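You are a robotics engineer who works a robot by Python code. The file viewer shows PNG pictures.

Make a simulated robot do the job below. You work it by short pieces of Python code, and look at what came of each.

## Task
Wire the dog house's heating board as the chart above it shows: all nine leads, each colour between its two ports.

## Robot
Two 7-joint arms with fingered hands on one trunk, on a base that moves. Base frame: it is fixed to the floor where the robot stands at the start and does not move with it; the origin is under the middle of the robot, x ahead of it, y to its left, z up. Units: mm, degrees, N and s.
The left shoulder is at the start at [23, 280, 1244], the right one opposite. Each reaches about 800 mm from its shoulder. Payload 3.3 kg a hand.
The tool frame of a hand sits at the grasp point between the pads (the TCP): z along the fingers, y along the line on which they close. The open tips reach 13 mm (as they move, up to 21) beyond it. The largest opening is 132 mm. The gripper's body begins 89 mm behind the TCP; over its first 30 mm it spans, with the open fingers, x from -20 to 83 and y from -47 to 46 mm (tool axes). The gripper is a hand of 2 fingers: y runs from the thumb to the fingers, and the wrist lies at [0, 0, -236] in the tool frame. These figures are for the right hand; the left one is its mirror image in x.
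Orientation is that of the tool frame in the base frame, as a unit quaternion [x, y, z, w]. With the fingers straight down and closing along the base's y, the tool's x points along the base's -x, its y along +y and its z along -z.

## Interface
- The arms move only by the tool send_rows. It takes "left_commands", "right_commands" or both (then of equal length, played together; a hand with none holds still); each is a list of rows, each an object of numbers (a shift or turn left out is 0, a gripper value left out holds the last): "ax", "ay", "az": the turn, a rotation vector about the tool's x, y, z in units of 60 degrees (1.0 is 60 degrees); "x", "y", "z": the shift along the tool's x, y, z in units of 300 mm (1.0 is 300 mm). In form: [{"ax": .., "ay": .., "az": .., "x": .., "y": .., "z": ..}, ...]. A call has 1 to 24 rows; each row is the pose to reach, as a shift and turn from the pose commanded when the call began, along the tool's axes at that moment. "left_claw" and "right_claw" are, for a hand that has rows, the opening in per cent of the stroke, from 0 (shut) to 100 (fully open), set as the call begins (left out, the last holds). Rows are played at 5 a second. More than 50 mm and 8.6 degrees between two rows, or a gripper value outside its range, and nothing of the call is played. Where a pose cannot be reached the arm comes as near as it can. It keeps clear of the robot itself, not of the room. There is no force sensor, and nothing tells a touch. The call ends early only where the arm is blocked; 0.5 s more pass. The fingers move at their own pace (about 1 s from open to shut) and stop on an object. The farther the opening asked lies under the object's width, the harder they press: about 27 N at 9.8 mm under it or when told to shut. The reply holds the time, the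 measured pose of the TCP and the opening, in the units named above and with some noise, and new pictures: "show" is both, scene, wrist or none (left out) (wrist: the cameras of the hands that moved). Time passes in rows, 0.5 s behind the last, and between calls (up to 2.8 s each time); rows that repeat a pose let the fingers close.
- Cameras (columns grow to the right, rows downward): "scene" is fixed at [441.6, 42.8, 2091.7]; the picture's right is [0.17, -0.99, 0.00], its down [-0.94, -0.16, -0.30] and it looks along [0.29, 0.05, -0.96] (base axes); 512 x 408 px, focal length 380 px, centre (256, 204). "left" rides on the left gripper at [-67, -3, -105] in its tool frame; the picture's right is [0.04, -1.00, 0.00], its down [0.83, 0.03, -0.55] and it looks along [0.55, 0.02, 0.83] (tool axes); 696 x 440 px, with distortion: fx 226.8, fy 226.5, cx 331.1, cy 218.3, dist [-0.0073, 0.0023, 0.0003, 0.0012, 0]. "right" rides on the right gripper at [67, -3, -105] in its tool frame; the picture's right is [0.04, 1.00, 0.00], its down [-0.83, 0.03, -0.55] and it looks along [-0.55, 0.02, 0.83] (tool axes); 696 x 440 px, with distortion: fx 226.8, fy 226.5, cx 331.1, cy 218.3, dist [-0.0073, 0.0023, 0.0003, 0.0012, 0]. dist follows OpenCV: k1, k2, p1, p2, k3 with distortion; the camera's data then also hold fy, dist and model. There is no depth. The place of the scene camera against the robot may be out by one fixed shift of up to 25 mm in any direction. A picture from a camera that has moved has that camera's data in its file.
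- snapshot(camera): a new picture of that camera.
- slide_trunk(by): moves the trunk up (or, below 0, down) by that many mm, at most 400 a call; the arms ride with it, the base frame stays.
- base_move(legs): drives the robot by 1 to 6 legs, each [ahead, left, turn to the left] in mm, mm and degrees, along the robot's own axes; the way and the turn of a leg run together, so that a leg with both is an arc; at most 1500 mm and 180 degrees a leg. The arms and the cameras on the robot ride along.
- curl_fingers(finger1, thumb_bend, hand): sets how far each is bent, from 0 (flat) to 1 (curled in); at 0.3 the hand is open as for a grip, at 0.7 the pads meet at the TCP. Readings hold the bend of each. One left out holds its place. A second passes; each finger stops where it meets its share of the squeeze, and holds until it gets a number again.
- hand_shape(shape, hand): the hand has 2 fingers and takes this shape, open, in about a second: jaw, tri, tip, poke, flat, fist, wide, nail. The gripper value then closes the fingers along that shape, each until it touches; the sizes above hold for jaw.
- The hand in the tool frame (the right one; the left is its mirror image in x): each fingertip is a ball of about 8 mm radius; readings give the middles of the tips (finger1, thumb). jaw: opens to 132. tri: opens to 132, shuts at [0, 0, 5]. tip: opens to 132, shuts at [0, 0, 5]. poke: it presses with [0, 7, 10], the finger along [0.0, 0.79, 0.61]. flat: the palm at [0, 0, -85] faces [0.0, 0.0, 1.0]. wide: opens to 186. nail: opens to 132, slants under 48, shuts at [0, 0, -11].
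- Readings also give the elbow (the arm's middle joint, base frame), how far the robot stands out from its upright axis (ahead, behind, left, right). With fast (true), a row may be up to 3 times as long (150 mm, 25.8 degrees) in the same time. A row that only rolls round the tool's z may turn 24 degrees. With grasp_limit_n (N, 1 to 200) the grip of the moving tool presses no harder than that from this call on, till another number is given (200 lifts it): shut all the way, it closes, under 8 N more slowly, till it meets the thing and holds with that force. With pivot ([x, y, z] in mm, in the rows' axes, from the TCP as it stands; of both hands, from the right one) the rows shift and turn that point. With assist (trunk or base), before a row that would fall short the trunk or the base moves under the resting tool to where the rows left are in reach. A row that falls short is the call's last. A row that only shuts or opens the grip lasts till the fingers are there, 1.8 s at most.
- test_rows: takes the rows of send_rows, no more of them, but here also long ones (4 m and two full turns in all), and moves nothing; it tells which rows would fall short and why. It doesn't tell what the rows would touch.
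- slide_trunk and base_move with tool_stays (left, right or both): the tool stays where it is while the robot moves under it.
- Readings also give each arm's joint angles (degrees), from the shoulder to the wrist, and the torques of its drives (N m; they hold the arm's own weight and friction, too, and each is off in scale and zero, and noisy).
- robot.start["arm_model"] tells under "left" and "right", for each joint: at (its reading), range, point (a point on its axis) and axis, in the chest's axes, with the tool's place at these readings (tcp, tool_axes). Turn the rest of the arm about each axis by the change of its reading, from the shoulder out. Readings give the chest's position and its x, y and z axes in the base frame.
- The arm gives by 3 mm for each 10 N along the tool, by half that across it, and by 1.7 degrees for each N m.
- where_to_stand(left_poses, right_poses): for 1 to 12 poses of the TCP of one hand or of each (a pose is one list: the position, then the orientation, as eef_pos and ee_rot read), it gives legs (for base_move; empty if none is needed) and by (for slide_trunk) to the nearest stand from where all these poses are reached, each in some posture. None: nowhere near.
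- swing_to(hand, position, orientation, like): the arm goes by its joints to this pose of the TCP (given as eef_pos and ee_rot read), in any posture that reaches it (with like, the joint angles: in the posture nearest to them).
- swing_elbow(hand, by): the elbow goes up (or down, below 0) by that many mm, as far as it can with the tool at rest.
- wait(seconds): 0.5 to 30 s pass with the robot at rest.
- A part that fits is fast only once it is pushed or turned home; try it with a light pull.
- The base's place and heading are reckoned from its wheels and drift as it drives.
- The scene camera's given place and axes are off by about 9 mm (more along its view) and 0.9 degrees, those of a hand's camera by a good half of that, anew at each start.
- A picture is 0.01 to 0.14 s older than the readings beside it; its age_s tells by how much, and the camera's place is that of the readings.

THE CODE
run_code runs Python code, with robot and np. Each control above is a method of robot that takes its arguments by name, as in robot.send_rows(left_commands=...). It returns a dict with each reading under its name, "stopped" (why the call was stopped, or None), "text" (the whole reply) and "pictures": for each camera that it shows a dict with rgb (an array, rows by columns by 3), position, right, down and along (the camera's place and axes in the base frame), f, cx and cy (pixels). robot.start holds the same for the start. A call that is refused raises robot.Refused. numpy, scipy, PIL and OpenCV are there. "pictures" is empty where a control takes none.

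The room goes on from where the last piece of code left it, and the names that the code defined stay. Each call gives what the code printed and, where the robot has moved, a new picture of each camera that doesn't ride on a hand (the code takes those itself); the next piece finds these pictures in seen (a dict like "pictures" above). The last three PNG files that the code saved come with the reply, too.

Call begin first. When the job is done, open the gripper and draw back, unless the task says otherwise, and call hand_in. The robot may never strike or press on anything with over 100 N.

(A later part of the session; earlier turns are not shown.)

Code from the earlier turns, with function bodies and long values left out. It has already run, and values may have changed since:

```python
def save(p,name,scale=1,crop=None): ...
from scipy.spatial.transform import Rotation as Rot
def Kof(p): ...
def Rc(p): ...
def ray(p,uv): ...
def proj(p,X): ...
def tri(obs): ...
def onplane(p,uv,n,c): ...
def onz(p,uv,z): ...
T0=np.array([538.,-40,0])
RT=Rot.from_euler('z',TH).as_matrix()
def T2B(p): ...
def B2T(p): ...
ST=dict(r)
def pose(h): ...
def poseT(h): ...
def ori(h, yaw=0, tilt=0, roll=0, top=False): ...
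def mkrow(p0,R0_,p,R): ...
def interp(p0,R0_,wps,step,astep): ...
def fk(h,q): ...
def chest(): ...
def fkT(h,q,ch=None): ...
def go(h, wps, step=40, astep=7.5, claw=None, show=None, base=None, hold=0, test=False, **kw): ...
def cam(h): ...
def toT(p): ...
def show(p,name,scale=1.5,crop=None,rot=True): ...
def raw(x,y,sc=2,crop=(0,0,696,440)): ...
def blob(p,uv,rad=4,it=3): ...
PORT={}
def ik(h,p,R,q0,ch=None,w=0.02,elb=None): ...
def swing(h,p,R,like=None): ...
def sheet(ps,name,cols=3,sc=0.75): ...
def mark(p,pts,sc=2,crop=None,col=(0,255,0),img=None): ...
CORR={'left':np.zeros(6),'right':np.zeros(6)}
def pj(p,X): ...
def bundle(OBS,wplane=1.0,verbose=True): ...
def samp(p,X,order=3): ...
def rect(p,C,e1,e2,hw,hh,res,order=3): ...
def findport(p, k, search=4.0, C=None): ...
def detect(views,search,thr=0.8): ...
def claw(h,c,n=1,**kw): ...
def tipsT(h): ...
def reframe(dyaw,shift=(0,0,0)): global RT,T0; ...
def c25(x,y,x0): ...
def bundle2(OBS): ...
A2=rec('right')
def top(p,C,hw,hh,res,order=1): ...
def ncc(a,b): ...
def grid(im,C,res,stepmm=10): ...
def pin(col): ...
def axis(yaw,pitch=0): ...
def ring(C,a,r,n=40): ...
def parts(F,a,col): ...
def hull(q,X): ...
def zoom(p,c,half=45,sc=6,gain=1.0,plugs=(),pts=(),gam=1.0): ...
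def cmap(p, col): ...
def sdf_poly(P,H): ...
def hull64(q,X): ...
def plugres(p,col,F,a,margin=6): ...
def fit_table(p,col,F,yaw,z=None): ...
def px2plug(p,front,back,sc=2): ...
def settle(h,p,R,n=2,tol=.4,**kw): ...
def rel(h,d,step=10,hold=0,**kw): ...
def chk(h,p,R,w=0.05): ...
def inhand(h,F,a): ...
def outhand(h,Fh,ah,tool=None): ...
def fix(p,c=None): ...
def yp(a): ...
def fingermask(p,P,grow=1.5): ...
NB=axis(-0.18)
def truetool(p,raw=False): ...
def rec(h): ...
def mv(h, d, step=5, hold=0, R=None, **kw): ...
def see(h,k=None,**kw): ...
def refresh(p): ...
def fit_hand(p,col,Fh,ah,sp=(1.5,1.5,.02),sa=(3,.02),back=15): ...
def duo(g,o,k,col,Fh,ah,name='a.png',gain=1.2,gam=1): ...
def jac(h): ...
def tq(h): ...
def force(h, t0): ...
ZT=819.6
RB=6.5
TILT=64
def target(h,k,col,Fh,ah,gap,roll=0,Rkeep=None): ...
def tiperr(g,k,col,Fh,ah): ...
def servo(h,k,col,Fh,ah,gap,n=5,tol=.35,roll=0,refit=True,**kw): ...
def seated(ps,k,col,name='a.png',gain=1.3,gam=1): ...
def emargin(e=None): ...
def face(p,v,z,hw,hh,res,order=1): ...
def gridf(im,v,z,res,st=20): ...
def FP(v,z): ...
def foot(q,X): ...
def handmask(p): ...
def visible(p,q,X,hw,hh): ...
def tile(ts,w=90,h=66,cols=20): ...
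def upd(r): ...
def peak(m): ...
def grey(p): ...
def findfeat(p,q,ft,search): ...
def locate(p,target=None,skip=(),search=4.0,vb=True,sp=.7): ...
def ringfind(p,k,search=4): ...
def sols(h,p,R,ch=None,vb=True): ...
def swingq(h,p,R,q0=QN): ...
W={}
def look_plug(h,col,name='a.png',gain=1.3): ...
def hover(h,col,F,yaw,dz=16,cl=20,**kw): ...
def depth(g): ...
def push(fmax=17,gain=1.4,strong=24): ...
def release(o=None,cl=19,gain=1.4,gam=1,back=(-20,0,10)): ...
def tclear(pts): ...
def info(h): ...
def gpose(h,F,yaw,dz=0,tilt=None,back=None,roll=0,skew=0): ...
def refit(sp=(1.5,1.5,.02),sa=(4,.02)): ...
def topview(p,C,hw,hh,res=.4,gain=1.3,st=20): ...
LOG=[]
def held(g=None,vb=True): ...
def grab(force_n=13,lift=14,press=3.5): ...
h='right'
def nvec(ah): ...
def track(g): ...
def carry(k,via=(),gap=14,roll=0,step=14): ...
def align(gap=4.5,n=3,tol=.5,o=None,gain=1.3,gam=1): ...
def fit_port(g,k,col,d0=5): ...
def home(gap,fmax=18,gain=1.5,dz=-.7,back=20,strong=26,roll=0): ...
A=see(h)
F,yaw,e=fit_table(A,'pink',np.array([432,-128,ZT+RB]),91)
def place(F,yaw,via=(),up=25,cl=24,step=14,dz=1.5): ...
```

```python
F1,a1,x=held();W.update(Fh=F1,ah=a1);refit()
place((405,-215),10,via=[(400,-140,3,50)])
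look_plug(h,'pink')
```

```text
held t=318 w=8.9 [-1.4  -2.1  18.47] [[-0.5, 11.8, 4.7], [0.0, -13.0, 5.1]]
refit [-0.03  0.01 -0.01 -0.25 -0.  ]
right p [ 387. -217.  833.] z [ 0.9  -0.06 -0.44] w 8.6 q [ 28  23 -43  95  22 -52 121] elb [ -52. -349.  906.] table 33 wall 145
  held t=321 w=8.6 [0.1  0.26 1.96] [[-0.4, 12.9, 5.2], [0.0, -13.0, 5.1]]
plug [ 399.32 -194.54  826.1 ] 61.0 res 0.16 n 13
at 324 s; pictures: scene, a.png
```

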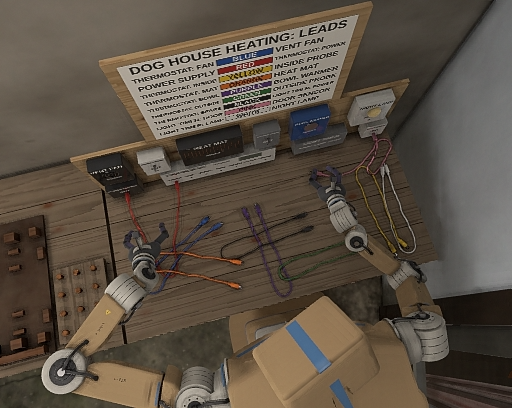

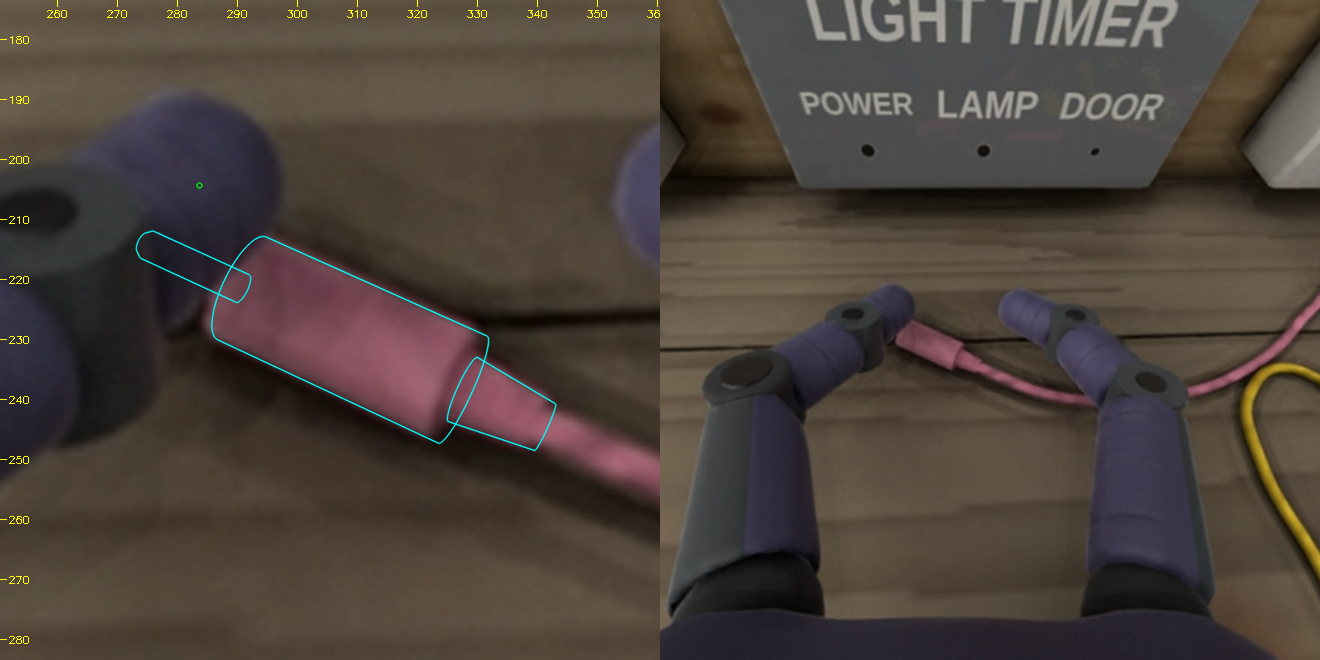

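```python
def grab(force_n=13,lift=14,press=3.5):
    h,col,kw=W['h'],W['col'],W['kw'];LOG.clear()
    go(h,gpose(h,W['F'],W['yaw'],5,**kw),base=truetool(W['g']),step=7,hold=1)
    g=look_plug(h,col,None)
    go(h,gpose(h,W['F'],W['yaw'],2,**kw),base=truetool(g),step=7,hold=1)
    t0=tq(h);n=0
    for i in range(7):
        mv(h,[0,0,-1.3]);f=force(h,t0);n+=1
        if f[2]<-press:break
    g=see(h,vb=False);tp,tR=truetool(g);print('touch',n,f,'ball height %.1f'%((tp+4.8*tR[:,2])[2]-ZT),'n',g['n'],'roll %.1f'%np.degrees(tR[2,1]))
    i0=zoom(g,np.array([325,205]),50,6,1.4)
    claw(h,0,2,grasp_limit_n=force_n);upd(robot.wait(seconds=1.0))
    g=see(h,vb=False);tp,tR=truetool(g);hb=(tp+4.8*tR[:,2])[2]-ZT
    hb0=(lambda P,R:(P+4.8*R[:,2])[2]-ZT)(*gpose(h,W['F'],W['yaw'],0,**kw))
    z=ZT+RB if g['n']>12 else ZT+hb-hb0+RB
    F,yaw,e=fit_table(g,col,W['F'],W['yaw'],z);W.update(Fh=tR.T@(F-tp),ah=tR.T@axis(yaw),g1=g,F=F,yaw=yaw)
    print('held',W['Fh'],W['ah'],'w',ST[h+'_width'],'ball',round(hb,2),'res %.2f'%e,force(h,t0))
    i1=zoom(g,np.array([325,205]),50,6,1.4,[(F,axis(yaw),col)])
    mv(h,[0,0,lift+1],hold=1);g=see(h,vb=False);W['g']=g
    F1,a1,x=held()
    if abs(x[0])<2.5 and abs(x[1])<2.5 and abs(x[3])<8:W.update(Fh=F1,ah=a1)
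    sheet([i0,i1,zoom(g,np.array([325,205]),50,6,1.4,[(*outhand(None,W['Fh'],W['ah'],truetool(g)),col)])],'a.png',3,1)
def enter(gain=1.4,din=5.0):
    # start the pin in the port with the light grip, then let go
    h,col,k=W['h'],W['col'],W['k'];g=W['g'];lp=pin(col)[1];ims=[]
    e,a=tiperr(g,k,col,W['Fh'],W['ah'])
    for i in range(4):
        if i>0 and np.hypot(e[1],e[2])<.8:break
        mv(h,[max(-e[0]-1.5,0),-.6*e[1],-.6*e[2]]);g=see(h,None,skip=[k],vb=False);track(g);e,a=tiperr(g,k,col,W['Fh'],W['ah']);print(' near',e)
    t0=tq(h);W['t0']=t0;ok=False;adv=0;e0=e[0]
    for i in range(5):
        mv(h,NB*3+np.array([0,-.4*e[1],-.4*e[2]])*(i<1)+[0,0,-.3]*np.array(i>0));adv+=3
        f=force(h,t0);g=see(h,None,skip=[k],vb=False);e,a=tiperr(g,k,col,W['Fh'],W['ah']);ed,x=depth(g)
        print(' f',f,'hand',e,'plug',ed,'slip %.1f yaw %.1f'%(x[0],x[3]));ims.append(zoom(g,np.array([325,190]),45,5,gain))
        if ed[0]<1.5 and f[0]>6:print('NOT IN');break
        if ed[0]>din or (ed[0]>3 and (f[0]>8 or x[0]<-2.5)):ok=True;break
    W['g']=g;W['e']=e;sheet(ims,'c.png',4,1)
    if not ok:return None
    mv(h,-NB*max(adv-(e[0]-e0)-1,0),step=4)
    claw(h,17,2);g=see(h,skip=[k],vb=False);W['g']=g
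    Fw,aw=fit_port(g,k,col,lp-ed[0]);ims.append(zoom(g,np.array([325,190]),45,5,gain,[(Fw,aw,col)]));sheet(ims,'c.png',4,1)
    return float((PORT[k]-Fw)@NB)
F,yaw=W['F'],W['yaw']
go(h,gpose(h,F,yaw,30),step=20)
g=hover(h,'pink',F,yaw,cl=19,back=18)
grab()
carry('ldoor',[(np.array([385,-250,862]),ori(h,25,64,top=True))],step=12);align(gain=1.5)
```

```text
right p [ 388. -213.  845.] z [ 0.43  0.79 -0.44] w 25.9 q [ 72  26 -66  21 -59  42 110] elb [  69. -363. 1063.] table 83 wall 178
plug [ 399.41 -193.66  826.1 ] 61.8 res 0.15 n 10
plug [ 399.49 -193.78  826.1 ] 61.5 res 0.16 n 7
touch 3 [-0.19 -1.93 -3.68] ball height 9.2 n 6 roll 0.1
held [ 4.43 -1.01 20.03] [ 0.44 -0.01  0.9 ] w 7.6 ball 9.47 res 0.20 [ 0.08 -3.18 -3.52]
  held t=335 w=6.3 [ 0.03  0.56 -1.07] [[-0.2, 11.9, 6.2], [-0.1, -13.2, 4.5]]
 via [ 0.35 -0.22 -1.12]
right p [ 429. -288.  870.] z [ 0.9  -0.03 -0.43] w 5.3 q [ 34  30 -30  90  -7 -46 136] elb [ -34. -384.  940.] table 61 wall 117
right loc [-0.05  0.29  0.34] [-0.03 -0.07 -0.06] n 19 rms 0.12 [('ldoor', array([0.15, 0.07]))]
 arrived [ 0.97 -0.01  1.56]
 servo [-12.91   1.26   1.43] [-0.37  0.26] 19 0
 servo [-4.5  -0.31 -0.71] [-0.52 -0.28] 17 [-0.63  0.02  0.09]
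 servo [-4.7  -0.17 -0.06] [0.13 0.15] 17 [-0.12 -0.02 -0.12]
tip-port [-4.7  -0.17 -0.06] yaw,pitch [0.13 0.15]
at 342 s; pictures: scene, a.png, b.png
```

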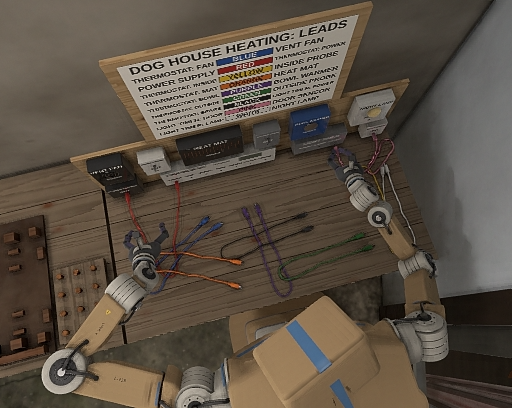

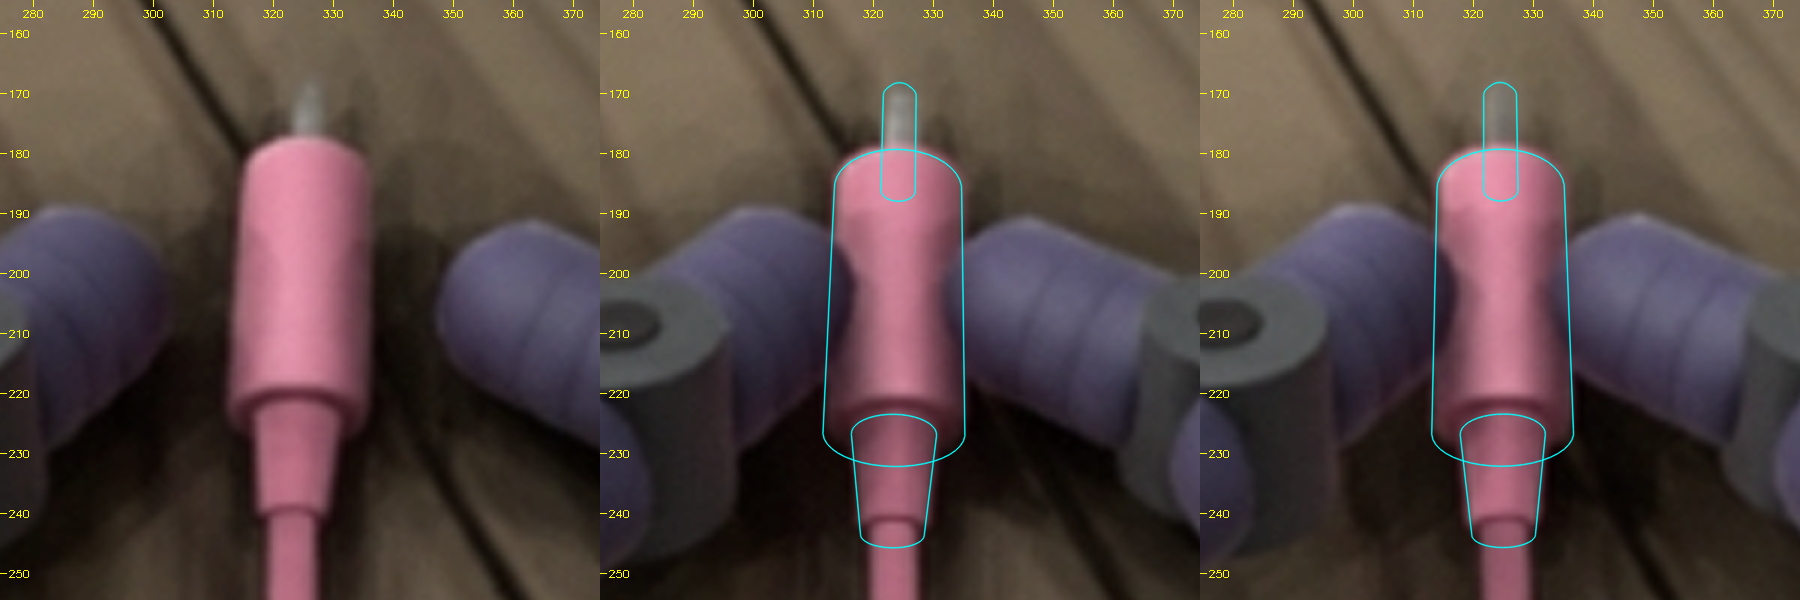

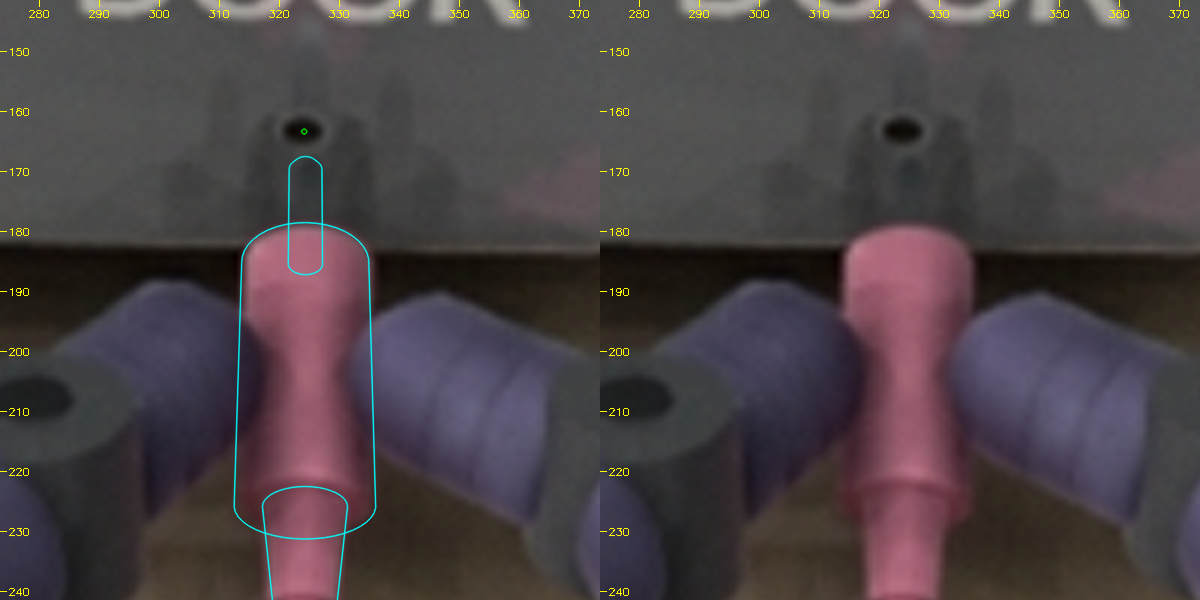

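```python
gap=enter(gain=1.6,din=6);print(gap)
```

```text
near [-1.27 -0.12  0.67]
 f [-0.   -0.17  0.47] hand [ 1.6  -0.03 -0.41] plug [ 1.81  0.58 -0.41] slip 0.2 yaw -1.1
 f [3.06 0.23 0.06] hand [ 3.36  0.27 -0.79] plug [ 3.16  0.43 -0.79] slip -0.2 yaw -0.7
 f [ 3.71 -0.11  0.67] hand [ 4.76  0.4  -0.77] plug [ 3.75  0.38 -0.77] slip -1.0 yaw -0.2
 f [ 7.34 -0.18 -1.28] hand [ 7.55  0.34 -0.58] plug [ 6.38  0.35 -0.58] slip -1.2 yaw -0.3
gap, yaw, pitch [ 7.09 -0.09 -1.08]
7.087727528617231
at 346 s; pictures: scene, c.png
```

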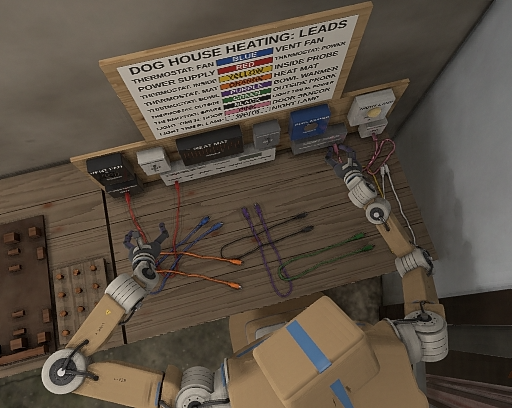

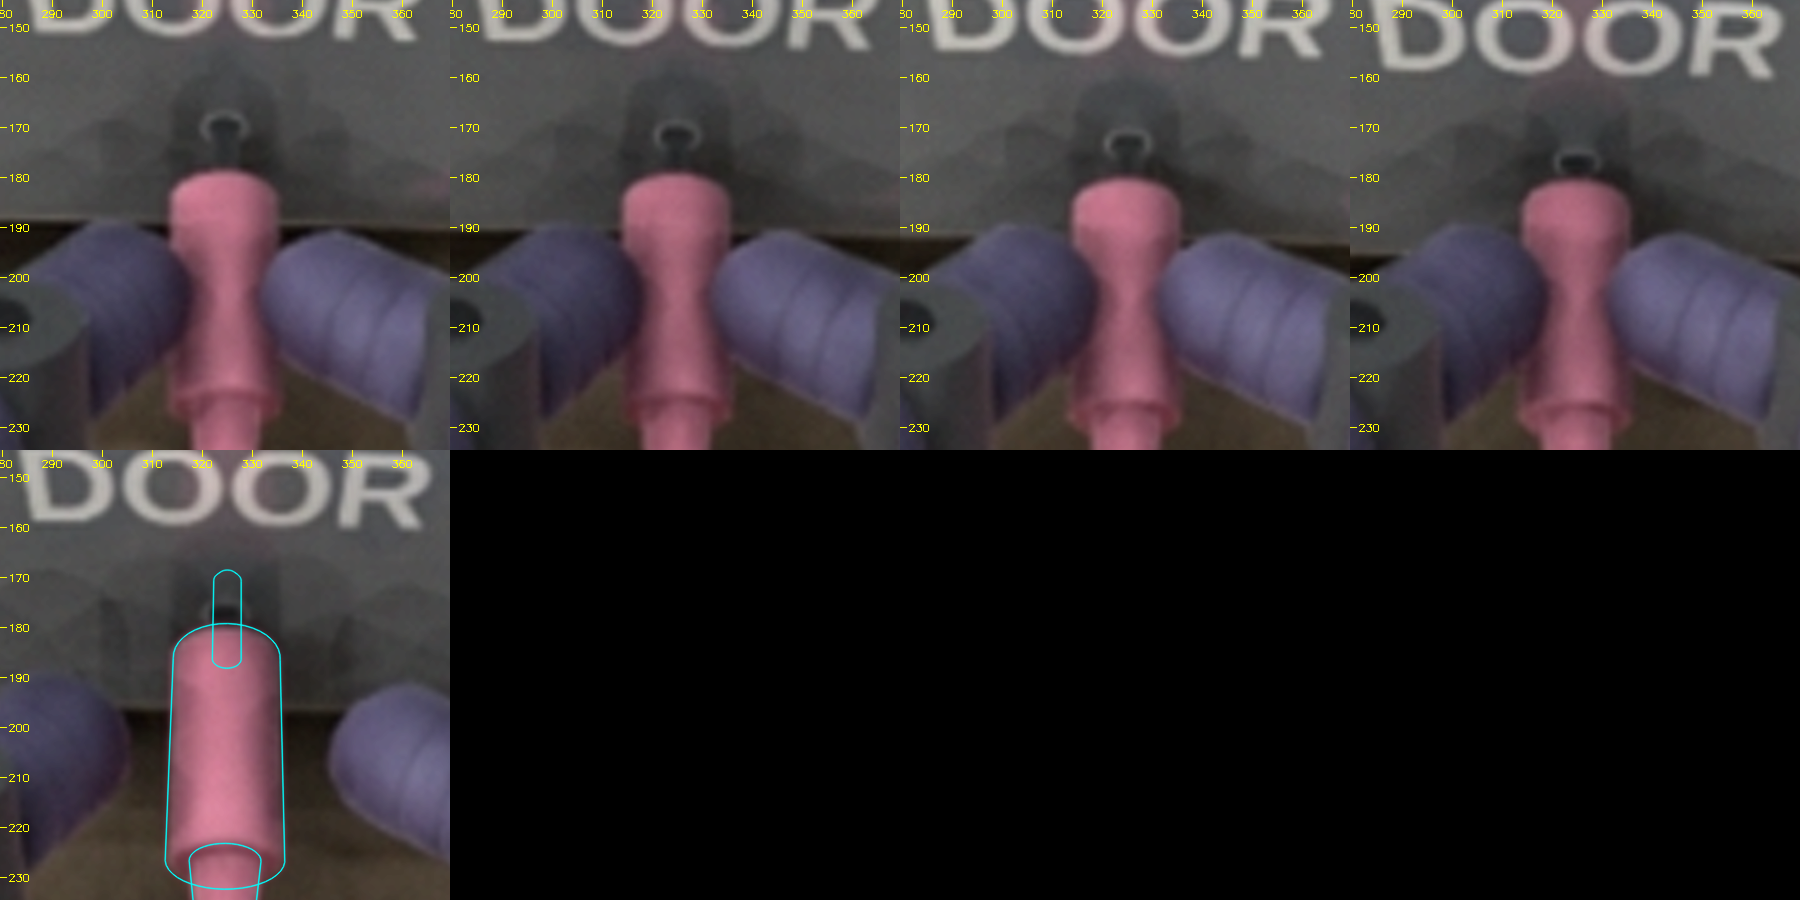

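```python
if home(gap,back=19):
    release(gain=1.5)
    mv(h,[-30,0,45],step=15)
    go(h,(np.array([345,-300,935]),ori(h,-10,52,top=True)),claw=100,hold=2,step=25);info(h);A=see(h);show(A,'c.png',2,rot=False)
```

```text
regrip off [-0.19  0.2   0.34] 17
closed [ 0.18 -0.38 -0.11] 8.0
 f [ 8.94 -0.09 -1.38] hand [-6.18  0.42 -0.52] plug gap 6.4 slip -0.2
 f [18.76 -1.15 -2.57] hand [-4.95  0.38 -0.94] plug gap 6.0 slip -1.0
 f [24.26 -1.56 -3.46] hand [-3.92  0.73 -1.36] plug gap 5.4 slip -1.4
 f [22.21 -1.35 -3.09] hand [-1.9   1.3  -1.02] plug gap 3.6 slip -1.7
 f [22.99  0.   -6.11] hand [ 1.92  1.57 -0.89] plug gap -0.4 slip -1.5
unloaded 6.49277530696178 [11.42 -0.72 -4.12]
right loc [-0.71  0.57 -0.18] [-0.03  0.04  0.05] n 17 rms 0.11 []
gap estimate [-0.16  0.6 ]
right p [ 345. -298.  937.] z [ 0.78 -0.14 -0.61] w 132.0 q [ 34   1  15 111 -63 -90 144] elb [ -11. -265.  912.] table 37 wall 245
right loc [-0.11  0.08 -0.43] [ 0.01  0.09 -0.07] n 19 rms 0.06 []
at 357 s; pictures: scene, a.png, b.png, c.png
```

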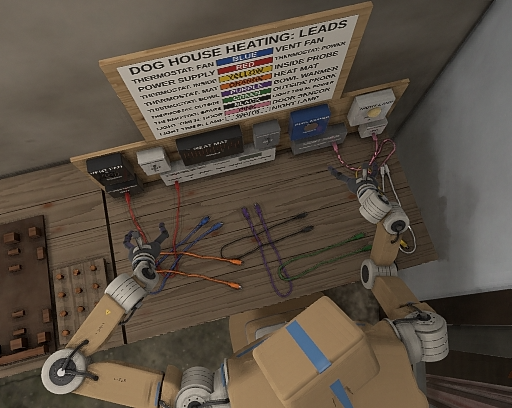

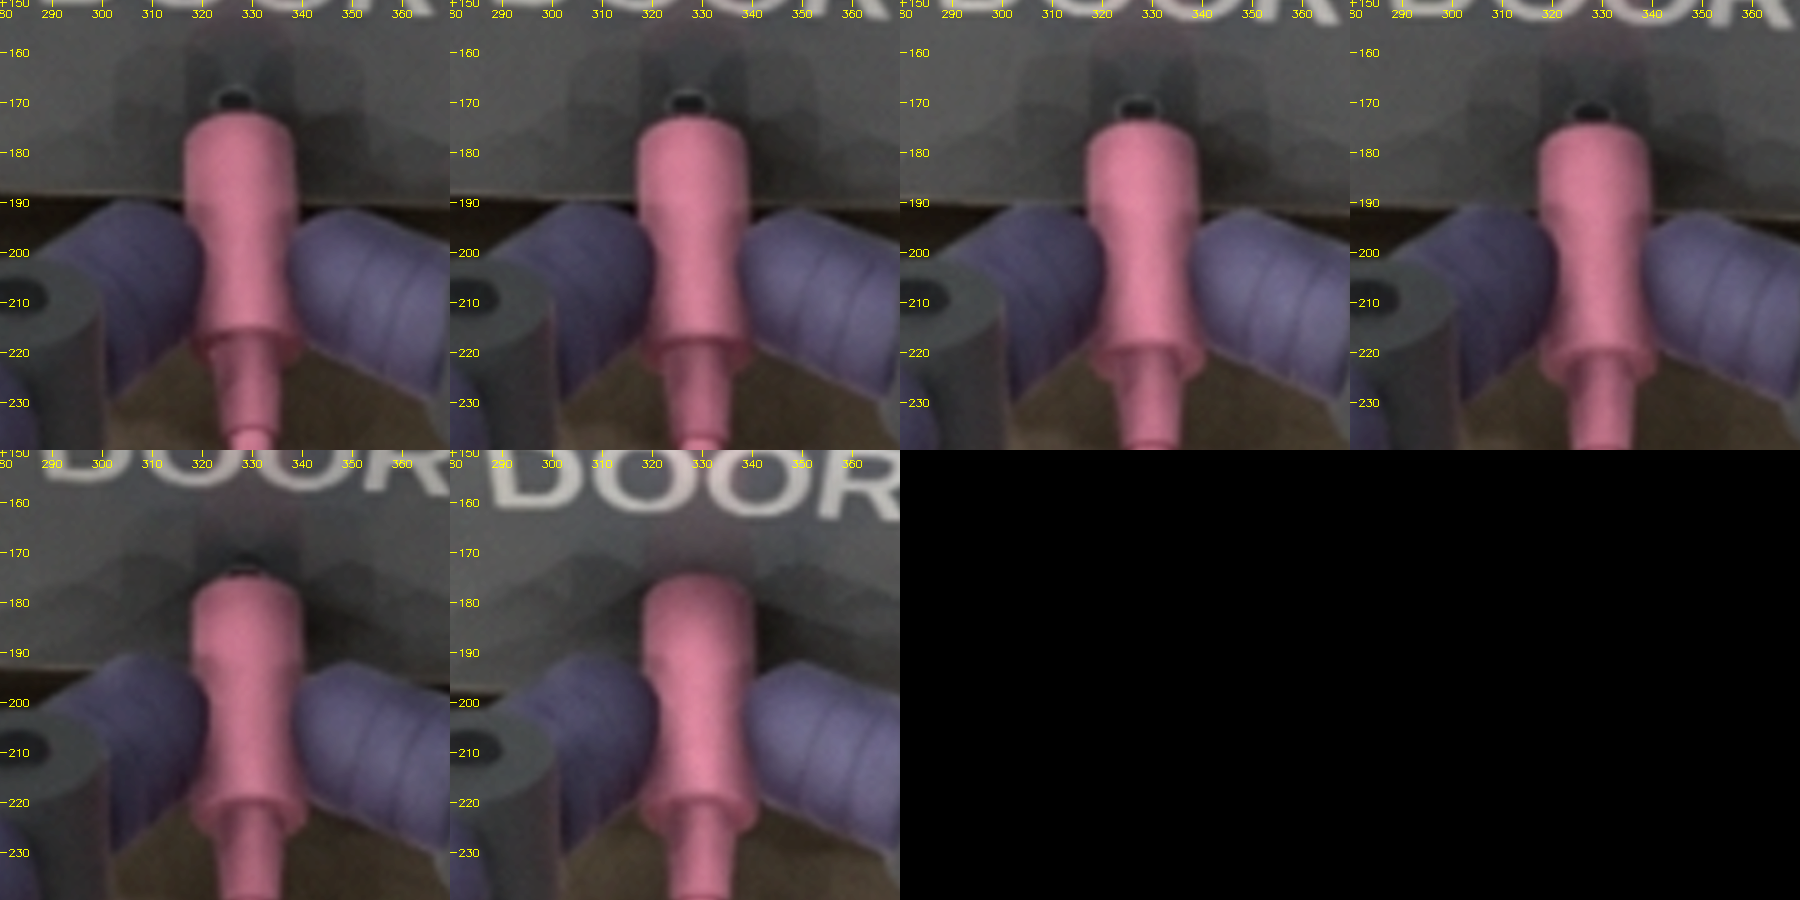

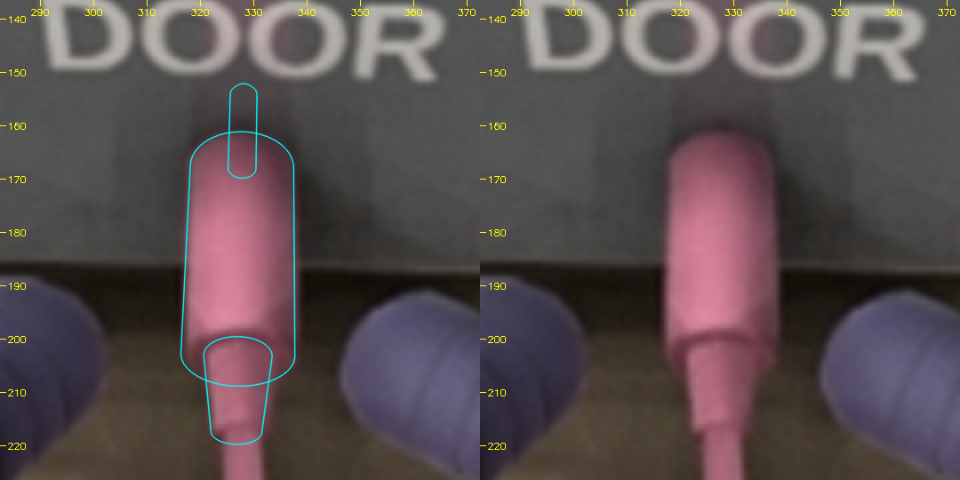

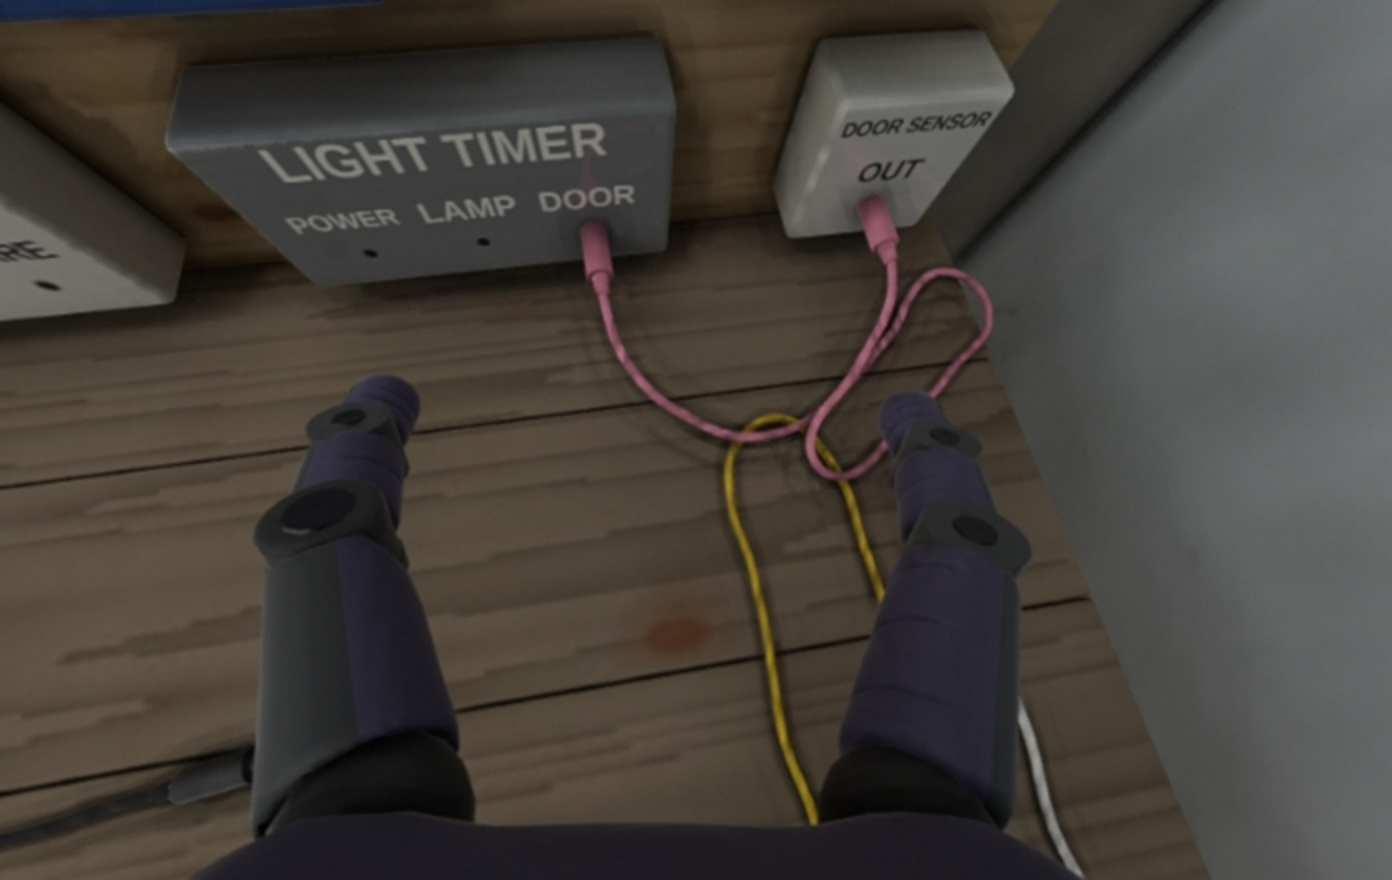

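```python
def sols(h,p,R,ch=None,vb=True):
    out=[]
    for q0 in([90,35,-110,85,-25,-30,-145],[130,20,-130,110,-40,-30,-100],[30,10,-10,100,-30,-80,150],[60,60,-60,100,-30,-60,-170],[40,30,20,100,0,-60,100],[110,40,-110,90,-60,30,0],[110,40,-110,90,-60,30,110],[110,40,-110,90,-60,30,-110],[-20,130,30,110,-60,20,-120],[-20,130,30,110,-60,20,60],[60,30,-40,80,-60,30,60]):
        q,e,pts,m=ik(h,np.array(p,float),R,np.array(q0,float),ch,w=0.03)
        if e<1.5 and not any(np.abs(q-o[0]).max()<15 for o in out):
            out.append((q,pts[3],m))
            if vb:print('  ',q.round(0),'elb',pts[3].round(0),'margin',round(m),'table %.0f'%tclear(pts),'wall %.0f'%emargin(pts[3]) if h=='right' else '')
    return out
for P,yw in(([255,-90,832],-90),([310,-250,832],-10),([100,-240,832],-90),([90,-380,832],-165),([100,0,832],90)):
    for tp_ in(True,False):
        print(P,yw,tp_);sols('right',P,ori('right',yw,0,top=tp_))
```

```text
[255, -90, 832] -90 True
   [ 102.   -2. -116.   61.  -71.   21.  -28.] elb [ 101. -221. 1183.] margin 13 table 200 wall 332
[255, -90, 832] -90 False
   [ 101.   -2. -113.   59.  -74.   19.  150.] elb [ 102. -222. 1177.] margin 10 table 200 wall 332
[310, -250, 832] -10 True
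   [ 102.    9. -131.   46.  -66.   34. -131.] elb [ 101. -282. 1177.] margin 16 table 200 wall 272
   [  53.   -2.    4.   64.  -10. -115.  107.] elb [  55. -246.  982.] margin 0 table 107 wall 290
   [  68.   -1.   27.   33.  -78. -115.  163.] elb [  87. -266. 1047.] margin 0 table 170 wall 282
[310, -250, 832] -10 False
   [101. -12. 129.  44.  69.  32. 153.] elb [ 102. -218. 1173.] margin 11 table 200 wall 336
   [  53.    0.   -7.   64.   13. -115.  -89.] elb [  55. -253.  982.] margin 0 table 107 wall 283
   [ 101.    9. -128.   44.  -69.   32.   46.] elb [ 102. -280. 1173.] margin 15 table 200 wall 274
[100, -240, 832] -90 True
   [ 113.   38. -120.  126.  -67.    3.   -7.] elb [  42. -416. 1215.] margin 17 table 200 wall 114
   [-60. 146.  48. 127. -57.   4.  -6.] elb [  41. -401. 1245.] margin 1 table 200 wall 130
[100, -240, 832] -90 False
   [ 109.   40. -115.  126.  -71.    2.  172.] elb [  41. -422. 1202.] margin 0 table 200 wall 109
   [-66. 142.  57. 126. -65.   3. 172.] elb [  41. -415. 1221.] margin 0 table 200 wall 115
[90, -380, 832] -165 True
   [ 116.   65. -124.  120.  -75.    3.   36.] elb [ -57. -507. 1189.] margin 9 table 200 wall -15
   [-44. 126.  25. 122. -55.   7.  39.] elb [ -45. -482. 1250.] margin 21 table 200 wall 15
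[90, -380, 832] -165 False
   [ 118.   65. -126.  120.  -74.    3. -144.] elb [ -57. -506. 1192.] margin 10 table 200 wall -14
   [ -43.  128.   21.  122.  -51.    7. -140.] elb [ -42. -476. 1258.] margin 19 table 200 wall 22
[100, 0, 832] 90 True
   [ 113.  -10. -117.  101.  -57.   15. -161.] elb [  83. -181. 1234.] margin 11 table 200 wall 366
[100, 0, 832] 90 False
   [ 107.   -8. -109.   99.  -67.   11.   15.] elb [  92. -191. 1208.] margin 15 table 200 wall 359
at 357 s; pictures: none, as the robot has not moved
```

```python
go('right',(np.array([350,-250,960]),ori('right',0,70,top=True)),step=25);info('right')
go('left',(np.array([370,200,960]),ori('left',0,70,top=True)),claw=100,step=30);info('left')
r=upd(robot.base_move(legs=[[-2,110,0]]));print(chest()[0],ST['robot x, y, heading'])
upd(robot.wait(seconds=1))
def rebase(ps):
    global T0,RT
    for p in ps:locate(p,search=9,sp=5)
    A_=np.array([fix(p,CORR[p['h']])['position'] for p in ps if p['n']>8]);B_=np.array([fix(p)['position'] for p in ps if p['n']>8])
    ang=np.mean([(Rc(p)@p['d'][3:])[2] for p in ps if p['n']>8])
    if len(A_)>1:
        a=A_-A_.mean(0);b=B_-B_.mean(0);an2=np.degrees(np.arctan2((a[:,0]*b[:,1]-a[:,1]*b[:,0]).sum(),(a[:,:2]*b[:,:2]).sum()));print('angles',ang,an2);ang=an2
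    Q=Rot.from_euler('z',ang,degrees=True).as_matrix();t=B_.mean(0)-Q@A_.mean(0);t[2]=0
    RT=RT@Q.T;T0=T0-RT@t;print('rebase',ang,t)
rebase([rec('left'),rec('right')])
a=see('left');b=see('right');sheet([a,b],'a.png',2,1.3)
```

```text
right p [ 350. -251.  958.] z [ 0.94 -0.   -0.35] w 132.0 q [ 30  38 -32 120  -8 -64 144] elb [ -62. -419.  946.] table 76 wall 71
left p [373. 199. 958.] z [ 0.94  0.   -0.34] w 131.7 q [  99   23 -110  110  -65  -69  -98] elb [ 107.  394. 1171.] table 174 
[-195.15  141.25 1148.4 ] [288.0, -1.4, 23.0]
left loc [-0.01  0.51 -0.53] [-0.08 -0.1  -0.13] n 33 rms 0.09 []
right loc [ 0.29  0.09 -0.12] [ 0.13 -0.15 -0.06] n 32 rms 0.11 []
angles 0.15540096500915293 0.0418964276674962
rebase 0.0418964276674962 [0.2  0.09 0.  ]
left loc [ 0.03  0.19 -0.5 ] [-0.08 -0.08 -0.1 ] n 33 rms 0.09 []
right loc [-0.  -0.2 -0.1] [ 0.12 -0.12 -0.03] n 32 rms 0.11 []
at 364 s; pictures: scene, a.png
```

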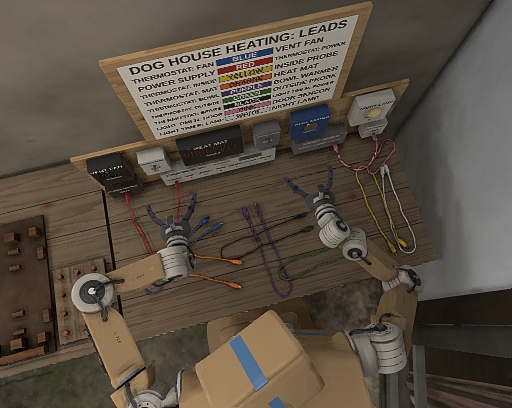

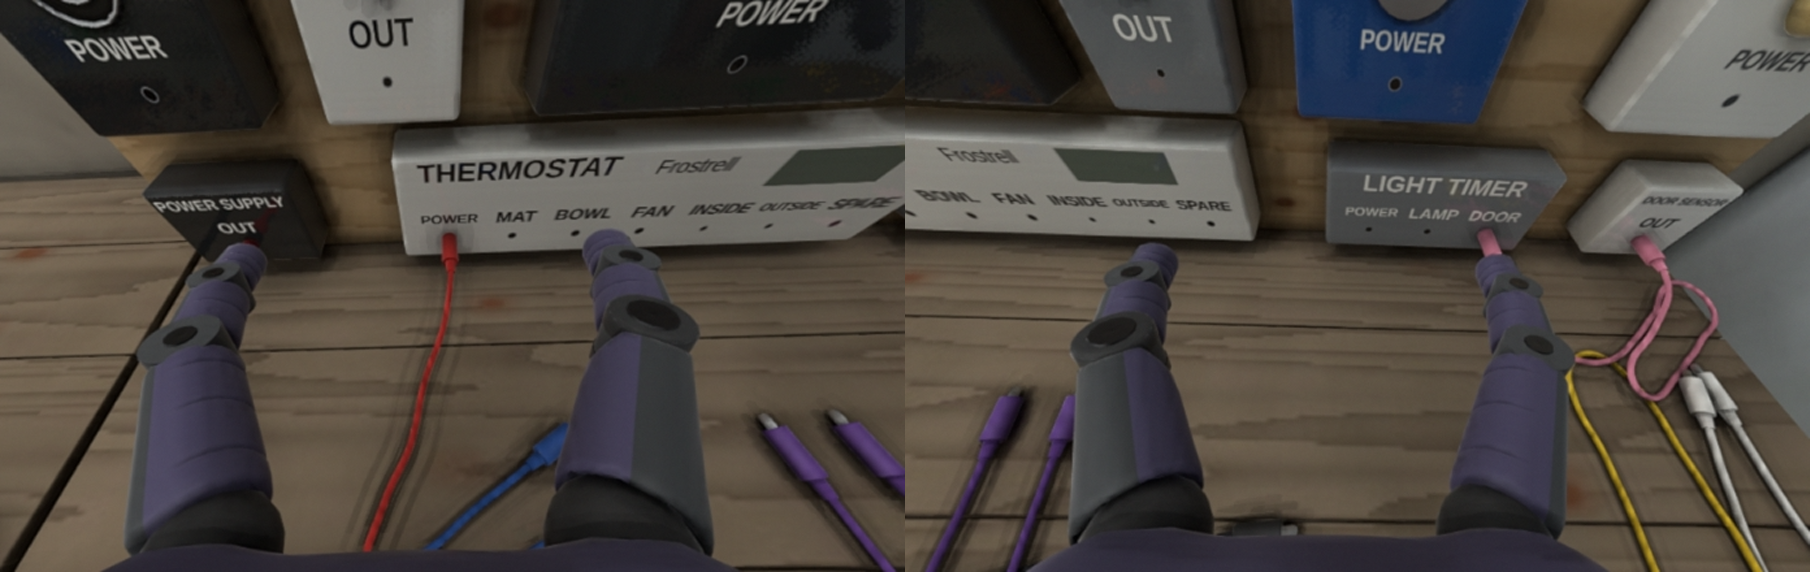

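```python
for F,yaw in((px2plug(A2,(588,458),(541,460))),(px2plug(A2,(594,550),(545,556))),px2plug(A2,(1058,855),(1043,808)),px2plug(A2,(1187,808),(1157,763))):print(F,yaw)
for F,yaw in(((258,-115),-88),((208,-118),-86)):
    for sk in(0,15,25):print(F,sk);sols('right',*gpose('right',np.r_[F,0],yaw,0,skew=sk))
for k in('tspare','lpower','llamp','tout','tin','tfan'):
    print(k);sols('right',*target('right',k,'red',np.array([5,0,21]),np.array([.44,0,.9]),0))
```

```text
[ 256.7  -118.62  826.1 ] -86.1180987197324
[ 205.87 -123.93  826.1 ] -82.04297209323501
[  49.73 -377.27  826.1 ] -164.19189051200178
[  73.16 -451.46  826.1 ] -147.48659905380623
(258, -115) 0
   [  60.  -22.  -82.   17.   29. -115. -172.] elb [  39.  -11. 1015.] margin 0 table 60 wall 519
   [  65.  -21.  -56.   16.  -33. -115. -117.] elb [  57.  -21. 1040.] margin 0 table 66 wall 516
(258, -115) 15
(258, -115) 25
(208, -118) 0
(208, -118) 15
(208, -118) 25
tspare
   [  88.   17. -117.   78.  -19.  -50. -140.] elb [  96. -211. 1116.] margin 30 table 105 wall 341
   [ 42.  10. -46.  78.  16. -52. 123.] elb [  13. -179.  938.] margin 33 table 63 wall 341
   [ 36.   1. -32.  78.  21. -48. 102.] elb [  -5. -136.  919.] margin 24 table 44 wall 376
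   [  98.    9. -134.   77.  -23.  -46. -118.] elb [ 104. -175. 1156.] margin 13 table 105 wall 380
   [ 49.  16. -58.  78.  10. -54. 140.] elb [  29. -206.  962.] margin 32 table 87 wall 319
lpower
   [  90.   38. -122.   83.   -2.  -38. -154.] elb [  52. -309. 1123.] margin 18 table 105 wall 225
   [ 33.  19. -16.  83. -10. -44. 120.] elb [ -25. -231.  921.] margin 42 table 46 wall 274
   [ 30.   8.  -2.  83.  -9. -46. 102.] elb [ -27. -184.  907.] margin 31 table 32 wall 320
   [ 43.  34. -43.  83.  -9. -42. 148.] elb [ -10. -292.  970.] margin 24 table 95 wall 218
llamp
   [  90.   44. -123.   80.    1.  -30. -159.] elb [  32. -334. 1122.] margin 13 table 105 wall 193
   [ 32.  21.  -7.  79. -19. -40. 120.] elb [ -29. -247.  926.] margin 44 table 51 wall 256
   [ 32.  10.   8.  79. -20. -44. 102.] elb [ -24. -200.  912.] margin 33 table 37 wall 305
   [ 43.  39. -40.  80. -14. -34. 151.] elb [ -21. -317.  982.] margin 21 table 105 wall 189
tout
   [  87.    8. -113.   71.  -25.  -52. -137.] elb [ 102. -165. 1107.] margin 31 table 105 wall 389
   [ 47.   5. -56.  71.  21. -54. 126.] elb [  30. -148.  952.] margin 28 table 77 wall 379
   [ 41.  -3. -42.  70.  28. -48. 106.] elb [  10. -111.  934.] margin 20 table 59 wall 407
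   [  96.   -0. -131.   70.  -30.  -45. -113.] elb [ 105. -127. 1147.] margin 16 table 105 wall 428
tin
   [  84.   -2. -110.   61.  -28.  -52. -137.] elb [ 100. -115. 1096.] margin 21 table 105 wall 438
   [ 52.  -3. -63.  62.  23. -54. 132.] elb [  43. -108.  970.] margin 20 table 85 wall 423
   [ 46.  -9. -51.  60.  31. -49. 113.] elb [ 25. -81. 956.] margin 14 table 81 wall 443
   [  92.   -9. -128.   59.  -35.  -43. -113.] elb [  99.  -82. 1130.] margin 14 table 105 wall 471
tfan
   [  80.  -12. -106.   46.  -26.  -50. -143.] elb [  86.  -60. 1082.] margin 11 table 105 wall 488
   [ 57. -12. -69.  48.  21. -53. 141.] elb [ 49. -59. 995.] margin 11 table 92 wall 474
   [  86.  -18. -122.   43.  -35.  -41. -122.] elb [  82.  -36. 1105.] margin 5 table 105 wall 511
at 364 s; pictures: none, as the robot has not moved
```

```python
h='right'
go(h,(np.array([330,-130,985]),ori(h,0,75,top=True)),claw=20,step=30);info(h)
swingq(h,[265,-110,940],ori(h,-70,10,top=True),[110,10,-120,80,-70,20,-40])
F,yaw=np.array([256.7,-118.6,ZT+RB]),-86
g=hover(h,'black',F,yaw,dz=22,cl=20,tilt=0,back=15)
```

```text
right p [ 330. -129.  985.] z [ 0.97  0.   -0.26] w 43.7 q [ 32  41 -46 127  25 -66 124] elb [ -61. -318.  955.] table 84 wall 173
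plan [ 124.    8. -131.   77.  -70.   31.  -49.] 0.0 [  71. -170. 1284.] 14
right p [ 264. -109.  938.] z [ 0.05 -0.16 -0.98] w 26.4 q [ 124    9 -130   78  -71   30  -49] elb [  68. -172. 1285.] table 305 wall 369
right p [ 256. -104.  857.] z [ 0.01 -0.   -1.  ] w 26.4 q [ 112   18 -125   80  -64   23  -34] elb [  84. -216. 1226.] table 226 wall 331
plug [ 255.75 -118.    826.1 ] -84.8 res 0.19 n 3
at 371 s; pictures: scene, a.png
```

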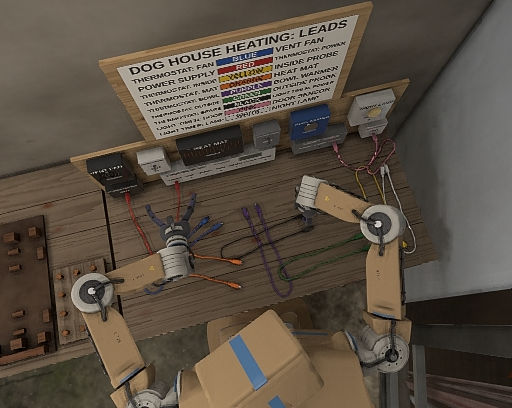

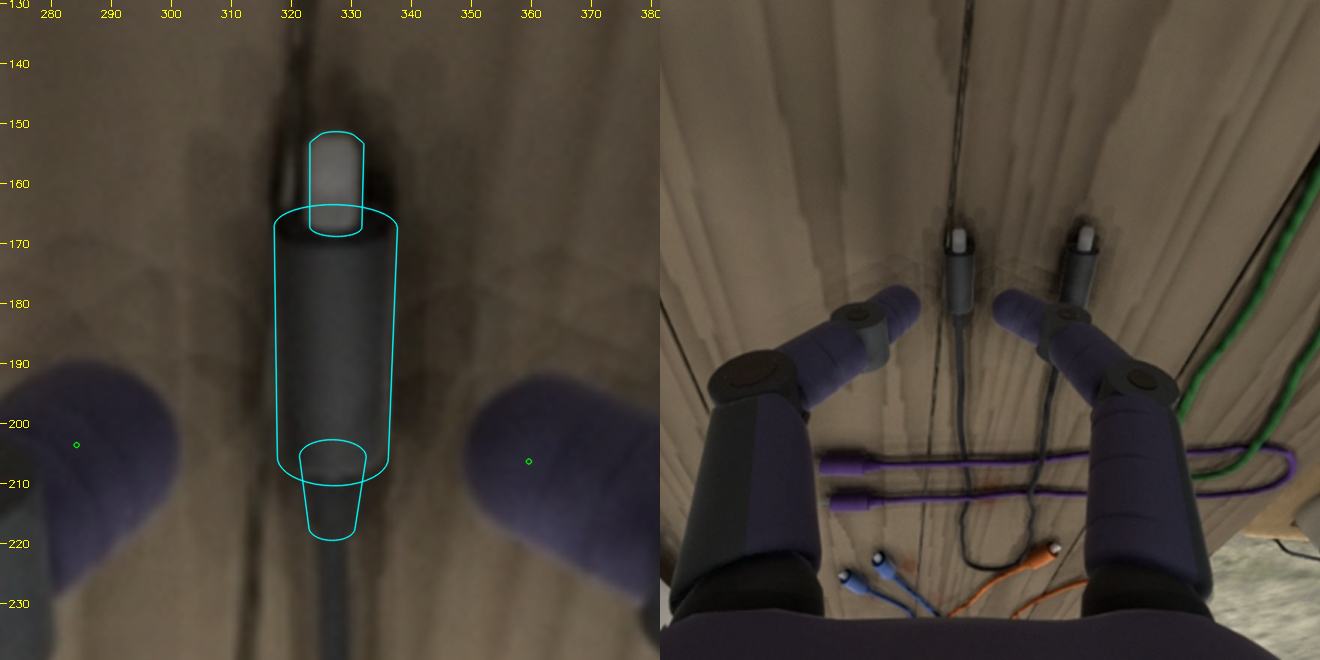

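```python
grab(force_n=10,lift=3)
place((370,-150),-20,via=[(275,-170,3,-70)],cl=22)
look_plug(h,'black','b.png');BK1=(W['F'],W['yaw'])
F,yaw=np.array([206,-124,ZT+RB]),-82
go(h,gpose(h,F,yaw,50,tilt=0),step=30)
g=hover(h,'black',F,yaw,dz=22,cl=20,tilt=0,back=15)
```

```text
plug [ 255.89 -117.85  826.1 ] -84.3 res 0.18 n 0
touch 2 [-0.1   1.22 -4.24] ball height 11.0 n 0 roll 0.2
held [16.06  0.33  7.75] [ 1.    0.   -0.01] w 10.1 ball 9.43 res 0.22 [-0.63 -0.28 -3.46]
  held t=376 w=10.0 [-0.18 -0.02 -0.02] [[-0.8, 10.4, 3.6], [0.4, -11.6, 3.2]]
SHORT: right hand out of reach, approached as far as the arm can: row 11 (row 11: joint 3 at its end (1 is at the shoulder); short by 4.0 mm and 2.0 degrees)
right p [ 331. -146.  838.] z [-0.01 -0.   -1.  ] w 10.2 q [ 101    2 -144   34  -62   47 -109] elb [ 103. -145. 1172.] table 209 wall 410
  held t=380 w=10.2 [-0.85 -0.13  1.63] [[-0.8, 10.4, 3.6], [0.4, -11.6, 3.2]]
Traceback (most recent call last):
  File "code74", line 3, in <module>
    place((370,-150),-20,via=[(275,-170,3,-70)],cl=22)
    ~~~~~^^^^^^^^^^^^^^^^^^^^^^^^^^^^^^^^^^^^^^^^^^^^^
  File "code65", line 10, in place
    if r.get('stopped'):raise RuntimeError('short')
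                        ^^^^^^^^^^^^^^^^^^^^^^^^^^^
RuntimeError: short
at 381 s; pictures: scene, a.png
```

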